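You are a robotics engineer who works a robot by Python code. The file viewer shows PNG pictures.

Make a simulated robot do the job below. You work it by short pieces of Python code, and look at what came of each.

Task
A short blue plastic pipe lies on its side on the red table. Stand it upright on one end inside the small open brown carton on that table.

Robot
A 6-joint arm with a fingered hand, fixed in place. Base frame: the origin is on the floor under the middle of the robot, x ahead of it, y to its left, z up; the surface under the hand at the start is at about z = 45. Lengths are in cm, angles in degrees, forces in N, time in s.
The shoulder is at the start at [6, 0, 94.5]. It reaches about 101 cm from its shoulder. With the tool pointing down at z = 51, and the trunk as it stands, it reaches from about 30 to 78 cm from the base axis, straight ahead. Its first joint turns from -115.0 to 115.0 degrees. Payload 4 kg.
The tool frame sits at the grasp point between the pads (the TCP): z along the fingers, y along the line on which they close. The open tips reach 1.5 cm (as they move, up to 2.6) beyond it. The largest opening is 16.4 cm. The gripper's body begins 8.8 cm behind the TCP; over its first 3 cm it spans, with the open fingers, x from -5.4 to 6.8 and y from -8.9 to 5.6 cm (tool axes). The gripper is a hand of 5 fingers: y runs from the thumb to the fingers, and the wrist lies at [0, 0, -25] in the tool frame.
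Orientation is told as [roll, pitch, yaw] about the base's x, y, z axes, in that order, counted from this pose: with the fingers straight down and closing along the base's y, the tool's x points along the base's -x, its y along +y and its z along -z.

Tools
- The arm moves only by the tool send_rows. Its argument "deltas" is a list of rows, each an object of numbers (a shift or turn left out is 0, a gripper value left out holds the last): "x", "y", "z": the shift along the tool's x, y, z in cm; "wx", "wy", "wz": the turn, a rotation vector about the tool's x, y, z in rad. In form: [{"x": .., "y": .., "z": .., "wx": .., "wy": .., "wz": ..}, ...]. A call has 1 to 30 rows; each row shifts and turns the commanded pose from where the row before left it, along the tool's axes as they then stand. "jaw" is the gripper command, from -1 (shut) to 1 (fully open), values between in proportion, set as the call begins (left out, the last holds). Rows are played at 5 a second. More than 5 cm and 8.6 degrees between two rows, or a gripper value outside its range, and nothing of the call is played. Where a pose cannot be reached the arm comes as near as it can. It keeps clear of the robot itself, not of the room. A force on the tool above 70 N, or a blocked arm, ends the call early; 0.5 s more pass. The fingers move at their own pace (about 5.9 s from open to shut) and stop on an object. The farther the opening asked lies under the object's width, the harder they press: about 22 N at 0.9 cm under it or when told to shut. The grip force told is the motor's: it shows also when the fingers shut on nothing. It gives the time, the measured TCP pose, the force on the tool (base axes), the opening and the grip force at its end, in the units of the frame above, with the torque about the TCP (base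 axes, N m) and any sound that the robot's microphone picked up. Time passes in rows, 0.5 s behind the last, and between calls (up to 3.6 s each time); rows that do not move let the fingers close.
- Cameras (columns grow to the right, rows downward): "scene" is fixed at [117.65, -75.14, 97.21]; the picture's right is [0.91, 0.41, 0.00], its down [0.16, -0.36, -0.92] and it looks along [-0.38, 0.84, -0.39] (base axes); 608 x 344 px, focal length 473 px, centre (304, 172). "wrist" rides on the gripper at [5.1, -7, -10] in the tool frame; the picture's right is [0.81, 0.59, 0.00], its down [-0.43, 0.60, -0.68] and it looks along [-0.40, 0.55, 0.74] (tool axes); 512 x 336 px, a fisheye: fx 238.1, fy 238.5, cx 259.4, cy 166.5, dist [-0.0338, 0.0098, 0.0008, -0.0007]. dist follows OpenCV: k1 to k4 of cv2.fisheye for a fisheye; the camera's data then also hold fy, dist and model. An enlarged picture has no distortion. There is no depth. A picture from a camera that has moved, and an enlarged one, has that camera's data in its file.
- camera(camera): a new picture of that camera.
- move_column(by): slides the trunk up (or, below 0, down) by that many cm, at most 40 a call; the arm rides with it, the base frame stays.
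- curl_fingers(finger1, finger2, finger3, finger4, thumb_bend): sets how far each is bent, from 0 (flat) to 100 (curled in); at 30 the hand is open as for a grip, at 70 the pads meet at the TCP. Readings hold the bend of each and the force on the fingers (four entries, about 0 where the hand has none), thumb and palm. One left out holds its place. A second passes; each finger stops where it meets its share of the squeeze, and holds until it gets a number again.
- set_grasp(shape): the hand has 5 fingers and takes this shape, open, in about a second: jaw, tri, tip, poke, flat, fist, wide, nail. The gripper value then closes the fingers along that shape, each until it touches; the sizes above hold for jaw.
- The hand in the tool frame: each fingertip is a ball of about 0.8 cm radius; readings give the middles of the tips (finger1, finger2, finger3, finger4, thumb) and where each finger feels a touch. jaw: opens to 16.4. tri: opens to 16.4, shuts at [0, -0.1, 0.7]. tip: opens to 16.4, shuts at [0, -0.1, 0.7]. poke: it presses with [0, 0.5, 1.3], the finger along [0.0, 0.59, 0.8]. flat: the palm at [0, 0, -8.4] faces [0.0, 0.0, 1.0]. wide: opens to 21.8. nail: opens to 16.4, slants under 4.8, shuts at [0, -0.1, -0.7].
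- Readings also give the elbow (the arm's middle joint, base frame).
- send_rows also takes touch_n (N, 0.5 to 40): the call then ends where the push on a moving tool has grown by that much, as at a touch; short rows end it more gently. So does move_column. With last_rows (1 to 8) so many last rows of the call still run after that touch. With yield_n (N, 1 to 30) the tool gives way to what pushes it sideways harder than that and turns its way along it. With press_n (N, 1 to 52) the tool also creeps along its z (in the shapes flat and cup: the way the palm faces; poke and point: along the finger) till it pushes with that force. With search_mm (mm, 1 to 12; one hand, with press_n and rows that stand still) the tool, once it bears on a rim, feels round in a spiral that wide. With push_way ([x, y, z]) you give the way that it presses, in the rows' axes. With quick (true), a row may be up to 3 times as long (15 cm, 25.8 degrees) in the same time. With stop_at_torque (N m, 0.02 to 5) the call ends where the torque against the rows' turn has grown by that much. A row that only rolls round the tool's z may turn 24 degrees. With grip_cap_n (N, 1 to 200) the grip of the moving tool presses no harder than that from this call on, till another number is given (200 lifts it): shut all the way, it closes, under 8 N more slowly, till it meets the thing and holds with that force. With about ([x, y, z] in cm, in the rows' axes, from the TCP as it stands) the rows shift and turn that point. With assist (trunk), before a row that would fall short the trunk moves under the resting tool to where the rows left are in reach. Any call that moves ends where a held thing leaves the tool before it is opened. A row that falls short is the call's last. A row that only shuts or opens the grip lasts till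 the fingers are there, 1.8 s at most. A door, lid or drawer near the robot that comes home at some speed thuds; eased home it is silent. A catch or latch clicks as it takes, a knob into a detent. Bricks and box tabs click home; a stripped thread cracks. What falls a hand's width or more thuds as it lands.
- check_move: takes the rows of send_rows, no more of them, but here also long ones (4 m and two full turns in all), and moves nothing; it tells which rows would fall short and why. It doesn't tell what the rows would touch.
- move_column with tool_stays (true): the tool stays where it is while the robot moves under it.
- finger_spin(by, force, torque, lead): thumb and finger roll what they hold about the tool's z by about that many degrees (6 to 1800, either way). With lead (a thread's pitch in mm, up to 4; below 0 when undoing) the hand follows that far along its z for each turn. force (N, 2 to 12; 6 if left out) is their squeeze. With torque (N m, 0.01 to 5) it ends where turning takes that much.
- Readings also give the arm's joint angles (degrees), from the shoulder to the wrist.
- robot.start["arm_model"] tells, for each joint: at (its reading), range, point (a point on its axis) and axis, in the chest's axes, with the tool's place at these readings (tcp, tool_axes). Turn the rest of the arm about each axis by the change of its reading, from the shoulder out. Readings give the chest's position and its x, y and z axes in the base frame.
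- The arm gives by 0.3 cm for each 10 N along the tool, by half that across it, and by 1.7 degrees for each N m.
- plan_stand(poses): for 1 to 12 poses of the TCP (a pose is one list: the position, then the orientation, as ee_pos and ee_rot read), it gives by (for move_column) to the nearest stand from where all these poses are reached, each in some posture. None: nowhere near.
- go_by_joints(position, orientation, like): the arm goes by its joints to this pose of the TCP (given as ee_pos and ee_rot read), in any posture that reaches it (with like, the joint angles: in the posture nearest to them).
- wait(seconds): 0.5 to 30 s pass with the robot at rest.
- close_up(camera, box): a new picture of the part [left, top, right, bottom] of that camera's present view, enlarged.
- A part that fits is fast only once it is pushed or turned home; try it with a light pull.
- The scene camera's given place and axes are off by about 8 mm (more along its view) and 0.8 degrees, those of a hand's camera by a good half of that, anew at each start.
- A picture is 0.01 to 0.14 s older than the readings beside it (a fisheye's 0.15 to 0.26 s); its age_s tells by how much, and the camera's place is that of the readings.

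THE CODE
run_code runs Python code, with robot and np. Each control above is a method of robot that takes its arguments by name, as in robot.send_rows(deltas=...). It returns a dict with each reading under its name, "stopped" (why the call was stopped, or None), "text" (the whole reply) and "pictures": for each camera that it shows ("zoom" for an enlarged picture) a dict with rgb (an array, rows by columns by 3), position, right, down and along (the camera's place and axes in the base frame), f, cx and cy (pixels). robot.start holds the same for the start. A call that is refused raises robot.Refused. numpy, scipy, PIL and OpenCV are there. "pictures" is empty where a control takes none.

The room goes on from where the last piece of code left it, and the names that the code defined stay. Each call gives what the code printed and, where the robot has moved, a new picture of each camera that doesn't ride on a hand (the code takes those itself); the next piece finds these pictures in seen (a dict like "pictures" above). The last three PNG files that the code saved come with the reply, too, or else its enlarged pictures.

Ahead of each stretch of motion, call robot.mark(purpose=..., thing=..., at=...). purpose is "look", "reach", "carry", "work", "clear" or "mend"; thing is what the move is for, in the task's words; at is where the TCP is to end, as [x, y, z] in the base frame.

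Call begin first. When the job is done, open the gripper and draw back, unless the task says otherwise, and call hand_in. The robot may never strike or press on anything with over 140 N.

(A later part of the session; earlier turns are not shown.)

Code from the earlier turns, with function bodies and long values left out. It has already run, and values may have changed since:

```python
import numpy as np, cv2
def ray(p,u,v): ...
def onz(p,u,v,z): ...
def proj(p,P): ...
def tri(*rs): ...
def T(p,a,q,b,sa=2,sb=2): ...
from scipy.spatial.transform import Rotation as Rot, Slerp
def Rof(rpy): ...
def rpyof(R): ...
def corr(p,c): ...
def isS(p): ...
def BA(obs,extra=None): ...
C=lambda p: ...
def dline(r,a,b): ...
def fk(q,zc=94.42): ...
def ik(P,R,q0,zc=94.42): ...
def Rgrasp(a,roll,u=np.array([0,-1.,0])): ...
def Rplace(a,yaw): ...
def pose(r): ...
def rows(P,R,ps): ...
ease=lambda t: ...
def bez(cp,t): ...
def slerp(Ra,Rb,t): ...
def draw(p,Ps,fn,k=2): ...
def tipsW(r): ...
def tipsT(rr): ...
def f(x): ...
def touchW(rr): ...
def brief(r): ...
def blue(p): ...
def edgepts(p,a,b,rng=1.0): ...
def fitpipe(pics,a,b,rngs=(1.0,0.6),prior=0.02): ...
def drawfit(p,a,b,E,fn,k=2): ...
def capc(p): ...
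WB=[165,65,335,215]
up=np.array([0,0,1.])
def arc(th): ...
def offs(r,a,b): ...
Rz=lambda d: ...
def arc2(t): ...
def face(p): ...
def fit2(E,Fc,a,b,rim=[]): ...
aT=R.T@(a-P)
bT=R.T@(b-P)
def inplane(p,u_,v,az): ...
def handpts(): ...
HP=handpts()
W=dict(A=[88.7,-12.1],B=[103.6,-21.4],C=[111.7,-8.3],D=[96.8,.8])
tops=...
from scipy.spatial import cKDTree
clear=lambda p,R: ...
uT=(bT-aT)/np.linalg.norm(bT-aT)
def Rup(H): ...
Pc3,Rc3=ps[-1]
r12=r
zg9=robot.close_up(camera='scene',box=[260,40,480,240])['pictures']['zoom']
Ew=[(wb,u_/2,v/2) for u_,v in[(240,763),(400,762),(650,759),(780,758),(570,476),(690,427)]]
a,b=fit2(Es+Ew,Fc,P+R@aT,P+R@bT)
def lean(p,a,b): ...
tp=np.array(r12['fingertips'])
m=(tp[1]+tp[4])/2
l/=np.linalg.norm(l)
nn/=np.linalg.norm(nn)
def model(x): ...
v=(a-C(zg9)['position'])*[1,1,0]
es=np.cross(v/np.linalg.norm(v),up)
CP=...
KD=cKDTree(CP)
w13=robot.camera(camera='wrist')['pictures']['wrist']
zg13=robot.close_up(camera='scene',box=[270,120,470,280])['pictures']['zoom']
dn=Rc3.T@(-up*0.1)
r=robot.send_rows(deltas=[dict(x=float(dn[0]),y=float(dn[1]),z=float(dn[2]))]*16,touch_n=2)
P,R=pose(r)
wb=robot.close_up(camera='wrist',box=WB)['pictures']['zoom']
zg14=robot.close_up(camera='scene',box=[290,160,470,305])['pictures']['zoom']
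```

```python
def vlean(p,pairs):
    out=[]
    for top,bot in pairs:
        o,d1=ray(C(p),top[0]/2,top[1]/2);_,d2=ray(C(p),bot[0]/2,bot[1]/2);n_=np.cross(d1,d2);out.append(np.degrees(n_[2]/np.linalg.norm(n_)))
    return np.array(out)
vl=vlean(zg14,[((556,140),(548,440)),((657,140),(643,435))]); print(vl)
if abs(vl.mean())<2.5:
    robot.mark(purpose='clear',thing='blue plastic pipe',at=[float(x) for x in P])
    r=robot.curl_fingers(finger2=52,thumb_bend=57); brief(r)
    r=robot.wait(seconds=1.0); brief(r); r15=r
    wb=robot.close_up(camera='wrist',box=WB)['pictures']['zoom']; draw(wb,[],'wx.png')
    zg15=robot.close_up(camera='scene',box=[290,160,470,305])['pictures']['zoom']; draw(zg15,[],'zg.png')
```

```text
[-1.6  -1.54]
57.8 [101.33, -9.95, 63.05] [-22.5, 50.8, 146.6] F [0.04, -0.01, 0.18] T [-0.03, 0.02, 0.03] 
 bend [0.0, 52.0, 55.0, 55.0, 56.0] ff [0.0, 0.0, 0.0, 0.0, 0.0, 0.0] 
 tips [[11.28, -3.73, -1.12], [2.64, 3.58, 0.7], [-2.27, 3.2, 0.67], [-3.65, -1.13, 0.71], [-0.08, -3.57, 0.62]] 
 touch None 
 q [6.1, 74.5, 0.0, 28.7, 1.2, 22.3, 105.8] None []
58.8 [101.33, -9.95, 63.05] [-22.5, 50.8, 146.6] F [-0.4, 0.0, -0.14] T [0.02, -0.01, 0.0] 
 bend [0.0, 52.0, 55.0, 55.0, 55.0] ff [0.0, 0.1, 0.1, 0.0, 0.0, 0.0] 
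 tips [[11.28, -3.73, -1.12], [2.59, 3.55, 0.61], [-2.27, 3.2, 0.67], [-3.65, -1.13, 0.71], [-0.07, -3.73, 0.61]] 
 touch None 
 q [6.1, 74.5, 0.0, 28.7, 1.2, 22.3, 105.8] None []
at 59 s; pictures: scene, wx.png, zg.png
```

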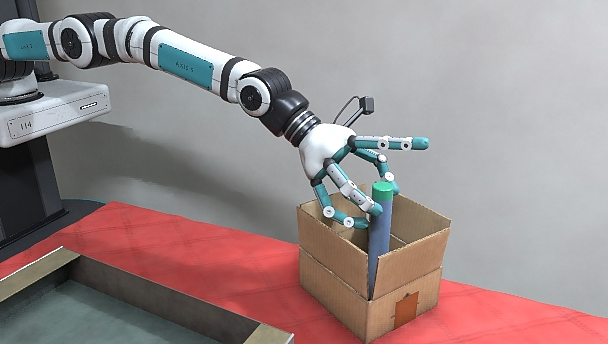

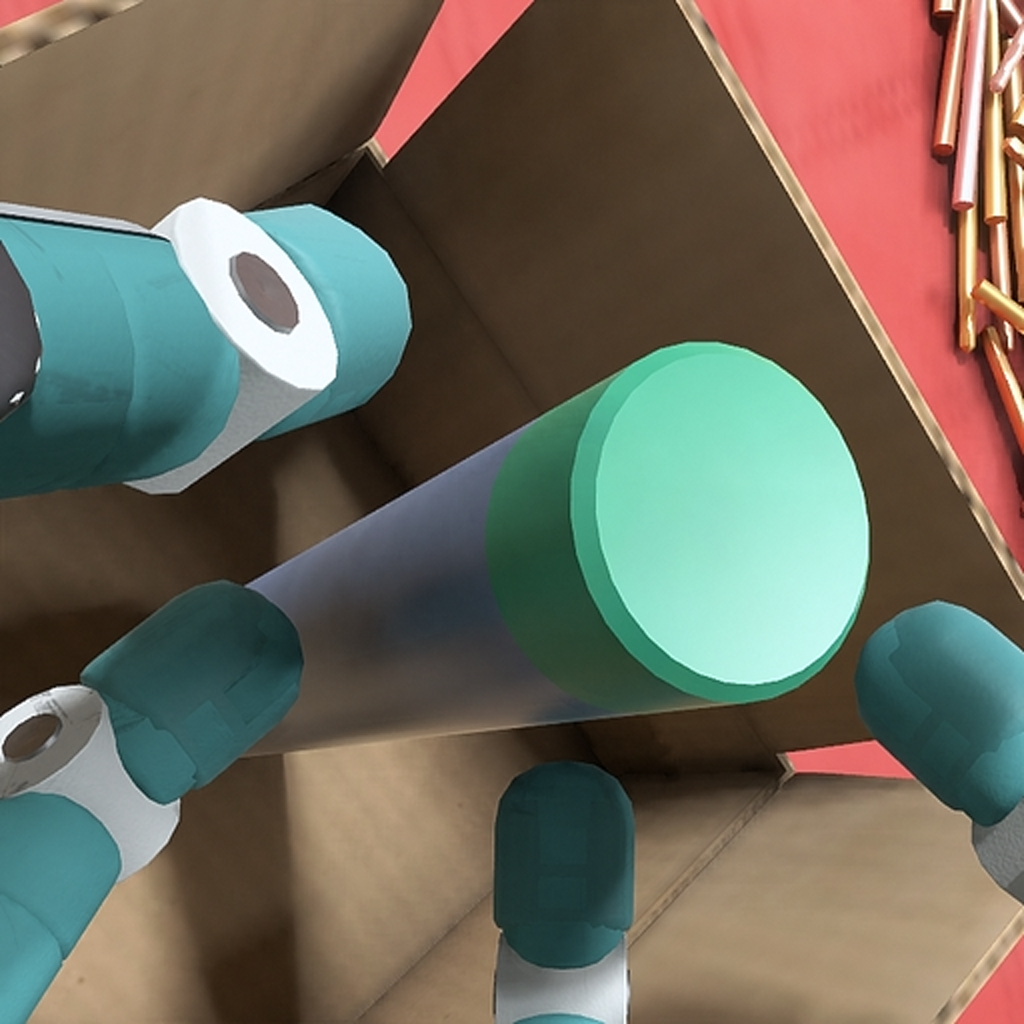

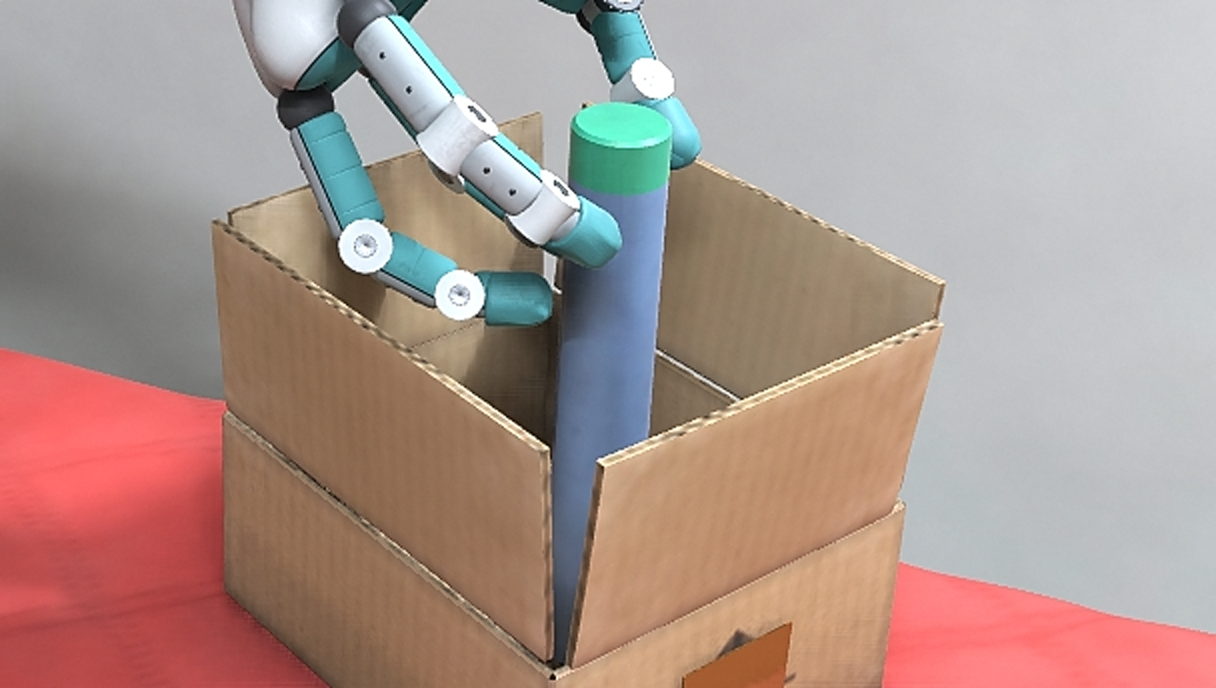

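```python
print(vlean(zg15,[((571,130),(556,440)),((672,135),(649,435))]))
P,R=pose(r15); top=onz(C(wb),733/2,520/2,65.7); print(top)
back=-np.array([np.cos(np.radians(-6)),np.sin(np.radians(-6)),0])
P1=P+up*11+back*4.5; n=10
ps=[(bez([P,P+up*6+back*1.2,P1],ease(i/n)),R) for i in range(1,n+1)]
HQ=np.vstack([HP[:36],HP[72:192],np.c_[np.array(r15['fingertips']),np.ones(5)]])
ok=True
for p,_ in ps:
    X=p+HQ[:,:3]@R.T; c1=(KD.query(X)[0]-HQ[:,3]-.2).min()
    c2=(np.hypot(np.maximum(0,np.linalg.norm(X[:,:2]-top[:2],axis=1)-1.6),np.maximum(0,X[:,2]-65.8))-HQ[:,3]).min(); print(p,round(c1,2),round(c2,2)); ok&=min(c1,c2)>0.4
d=rows(P,R,ps); ck=robot.check_move(deltas=d)['text']; print(ck)
if ok and 'every row is in reach' in ck:
    P2=P1+up*8+back*10
    robot.mark(purpose='clear',thing='blue plastic pipe',at=[float(x) for x in P2])
    r=robot.send_rows(deltas=d); brief(r)
    if not r['stopped']:
        n=12; r=robot.send_rows(deltas=rows(P1,R,[(bez([P1,P1+up*5+back*3,P2],ease(i/n)),R) for i in range(1,n+1)]),jaw=1); brief(r); print(r['width'])
    w16=robot.camera(camera='wrist')['pictures']['wrist']; draw(w16,[],'w1.png')
    zg16=robot.close_up(camera='scene',box=[280,170,470,344])['pictures']['zoom']; draw(zg16,[],'zg.png')
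```

```text
[-0.63 -0.2 ]
[101.96  -9.93  65.7 ]
[101.26  -9.94  63.39] 1.41 0.19
[101.06  -9.92  64.29] 1.75 0.34
[100.72  -9.89  65.6 ] 2.43 0.59
[100.23  -9.83  67.15] 3.58 0.98
[99.61 -9.77 68.8 ] 4.97 1.5
[98.91 -9.7  70.41] 6.32 2.5
[98.18 -9.62 71.84] 7.51 3.84
[97.51 -9.55 73.  ] 8.45 5.06
[97.04 -9.5  73.77] 9.11 5.92
[96.85 -9.48 74.05] 9.36 6.24
every row is in reach
fingertips at the last pose, as now bent (base frame): [[102.9, -9.8, 84.5], [97.7, -13.7, 75.0], [95.4, -11.6, 71.2], [95.8, -7.0, 71.2], [98.3, -6.0, 74.7]]
at 59 s; pictures: scene
```

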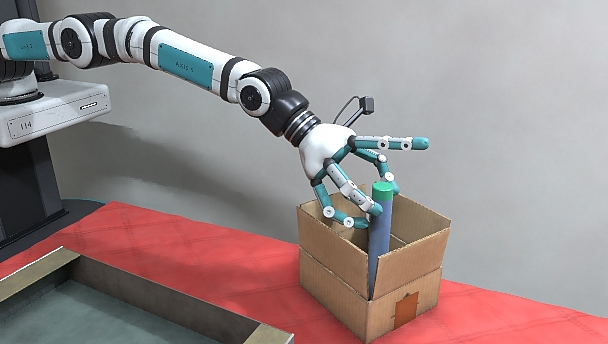

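```python
P1=P+up*11+back*5.5; P2=P1+up*8+back*10; n=10
ps=[(bez([P,P+up*6+back*2.4,P1],ease(i/n)),R) for i in range(1,n+1)]
cl=[round((KD.query(p+HQ[:,:3]@R.T)[0]-HQ[:,3]-.2).min(),2) for p,_ in ps]; print(min(cl)); assert min(cl)>0.8
robot.mark(purpose='clear',thing='blue plastic pipe',at=[float(x) for x in P2])
r=robot.send_rows(deltas=rows(P,R,ps)); brief(r)
if not r['stopped']:
    n=14; r=robot.send_rows(deltas=rows(P1,R,[(bez([P1,P1+up*5+back*3,P2],ease(i/n)),R) for i in range(1,n+1)]),jaw=1); brief(r); print(r['width'])
w16=robot.camera(camera='wrist')['pictures']['wrist']; draw(w16,[],'w1.png')
zg16=robot.close_up(camera='scene',box=[280,170,470,344])['pictures']['zoom']; draw(zg16,[],'zg.png')
```

```text
1.39
61.3 [95.66, -9.27, 74.09] [-22.3, 51.0, 146.5] F [1.0, 0.0, 0.3] T [-0.03, -0.01, 0.0] 
 bend [0.0, 52.0, 55.0, 55.0, 55.0] ff [0.0, 0.1, 0.1, 0.0, 0.0, 0.1] 
 tips [[11.28, -3.73, -1.12], [2.59, 3.55, 0.61], [-2.27, 3.2, 0.67], [-3.65, -1.13, 0.71], [-0.07, -3.73, 0.61]] 
 touch None 
 q [6.1, 51.0, 0.0, 55.8, 1.3, 18.6, 105.7] None []
65.0 [86.06, -8.1, 82.24] [-22.2, 51.0, 146.6] F [0.7, 0.0, -0.5] T [0.02, -0.04, -0.01] 
 bend [0.0, 30.0, 30.0, 0.0, 30.0] ff [0.0, 0.0, 0.0, 0.1, 0.0, 0.1] 
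 tips [[11.28, -3.73, -1.12], [5.26, 7.29, 0.7], [-5.33, 7.3, 0.56], [-11.27, -3.68, -1.14], [-0.03, -9.09, 0.72]] 
 touch None 
 q [5.9, 28.9, 0.0, 80.5, 1.0, 16.1, 106.0] None []
16.35
at 65 s; pictures: scene, w1.png, zg.png
```

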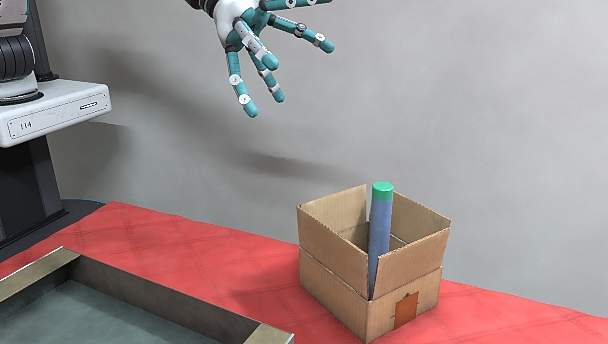

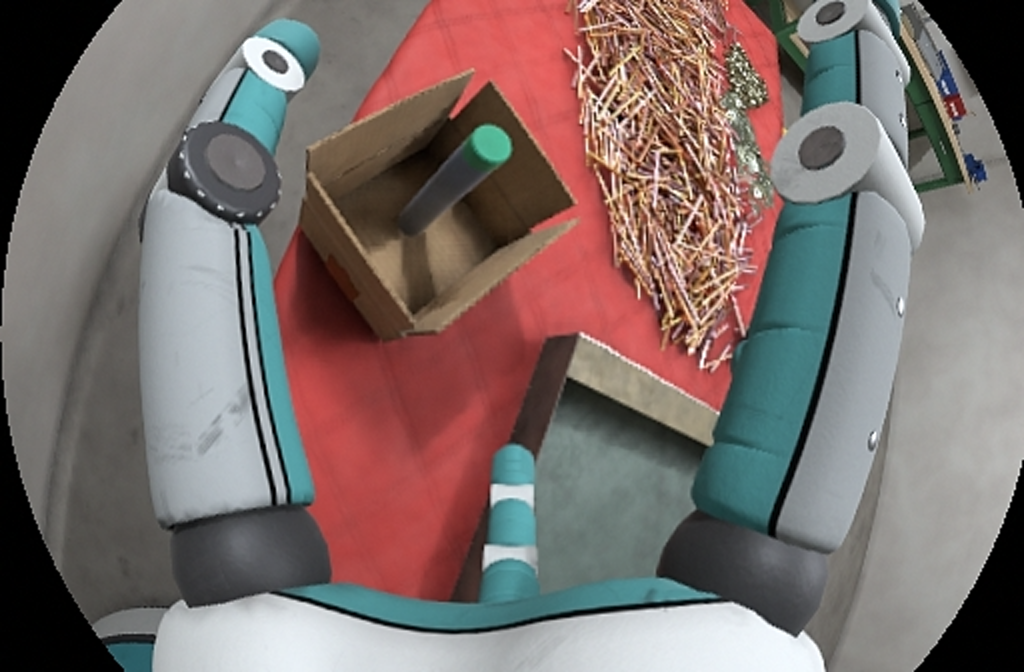

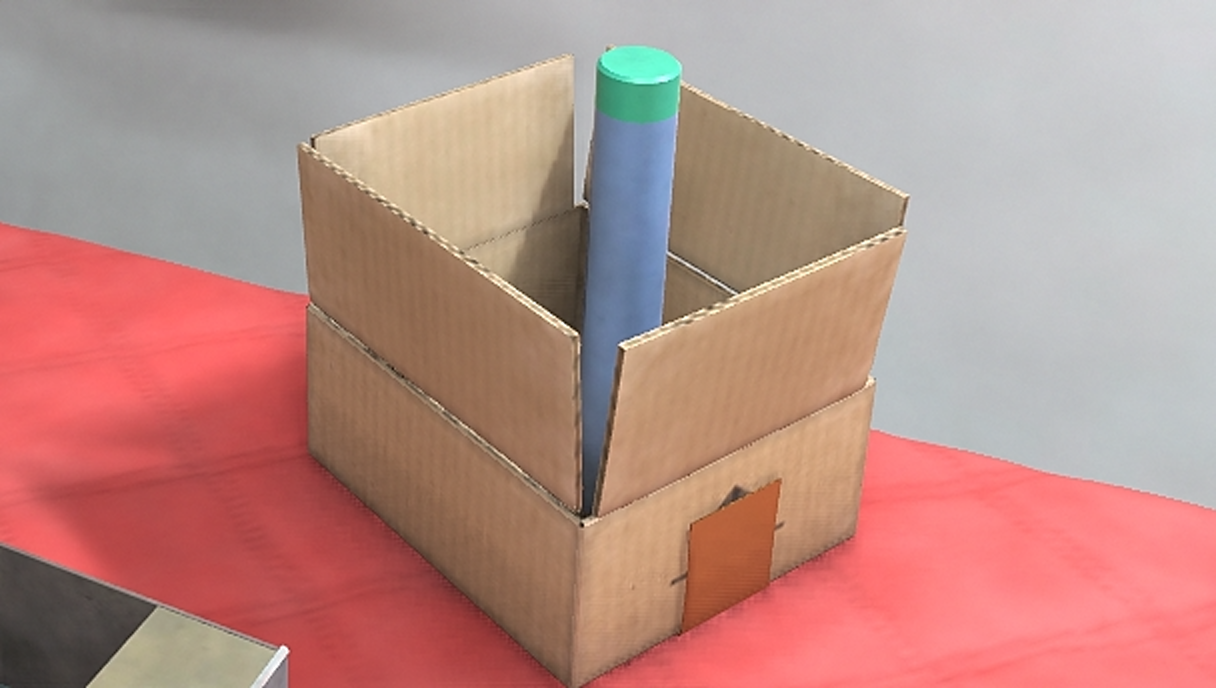

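Request:
hand_in()

```text
Handed in.
```

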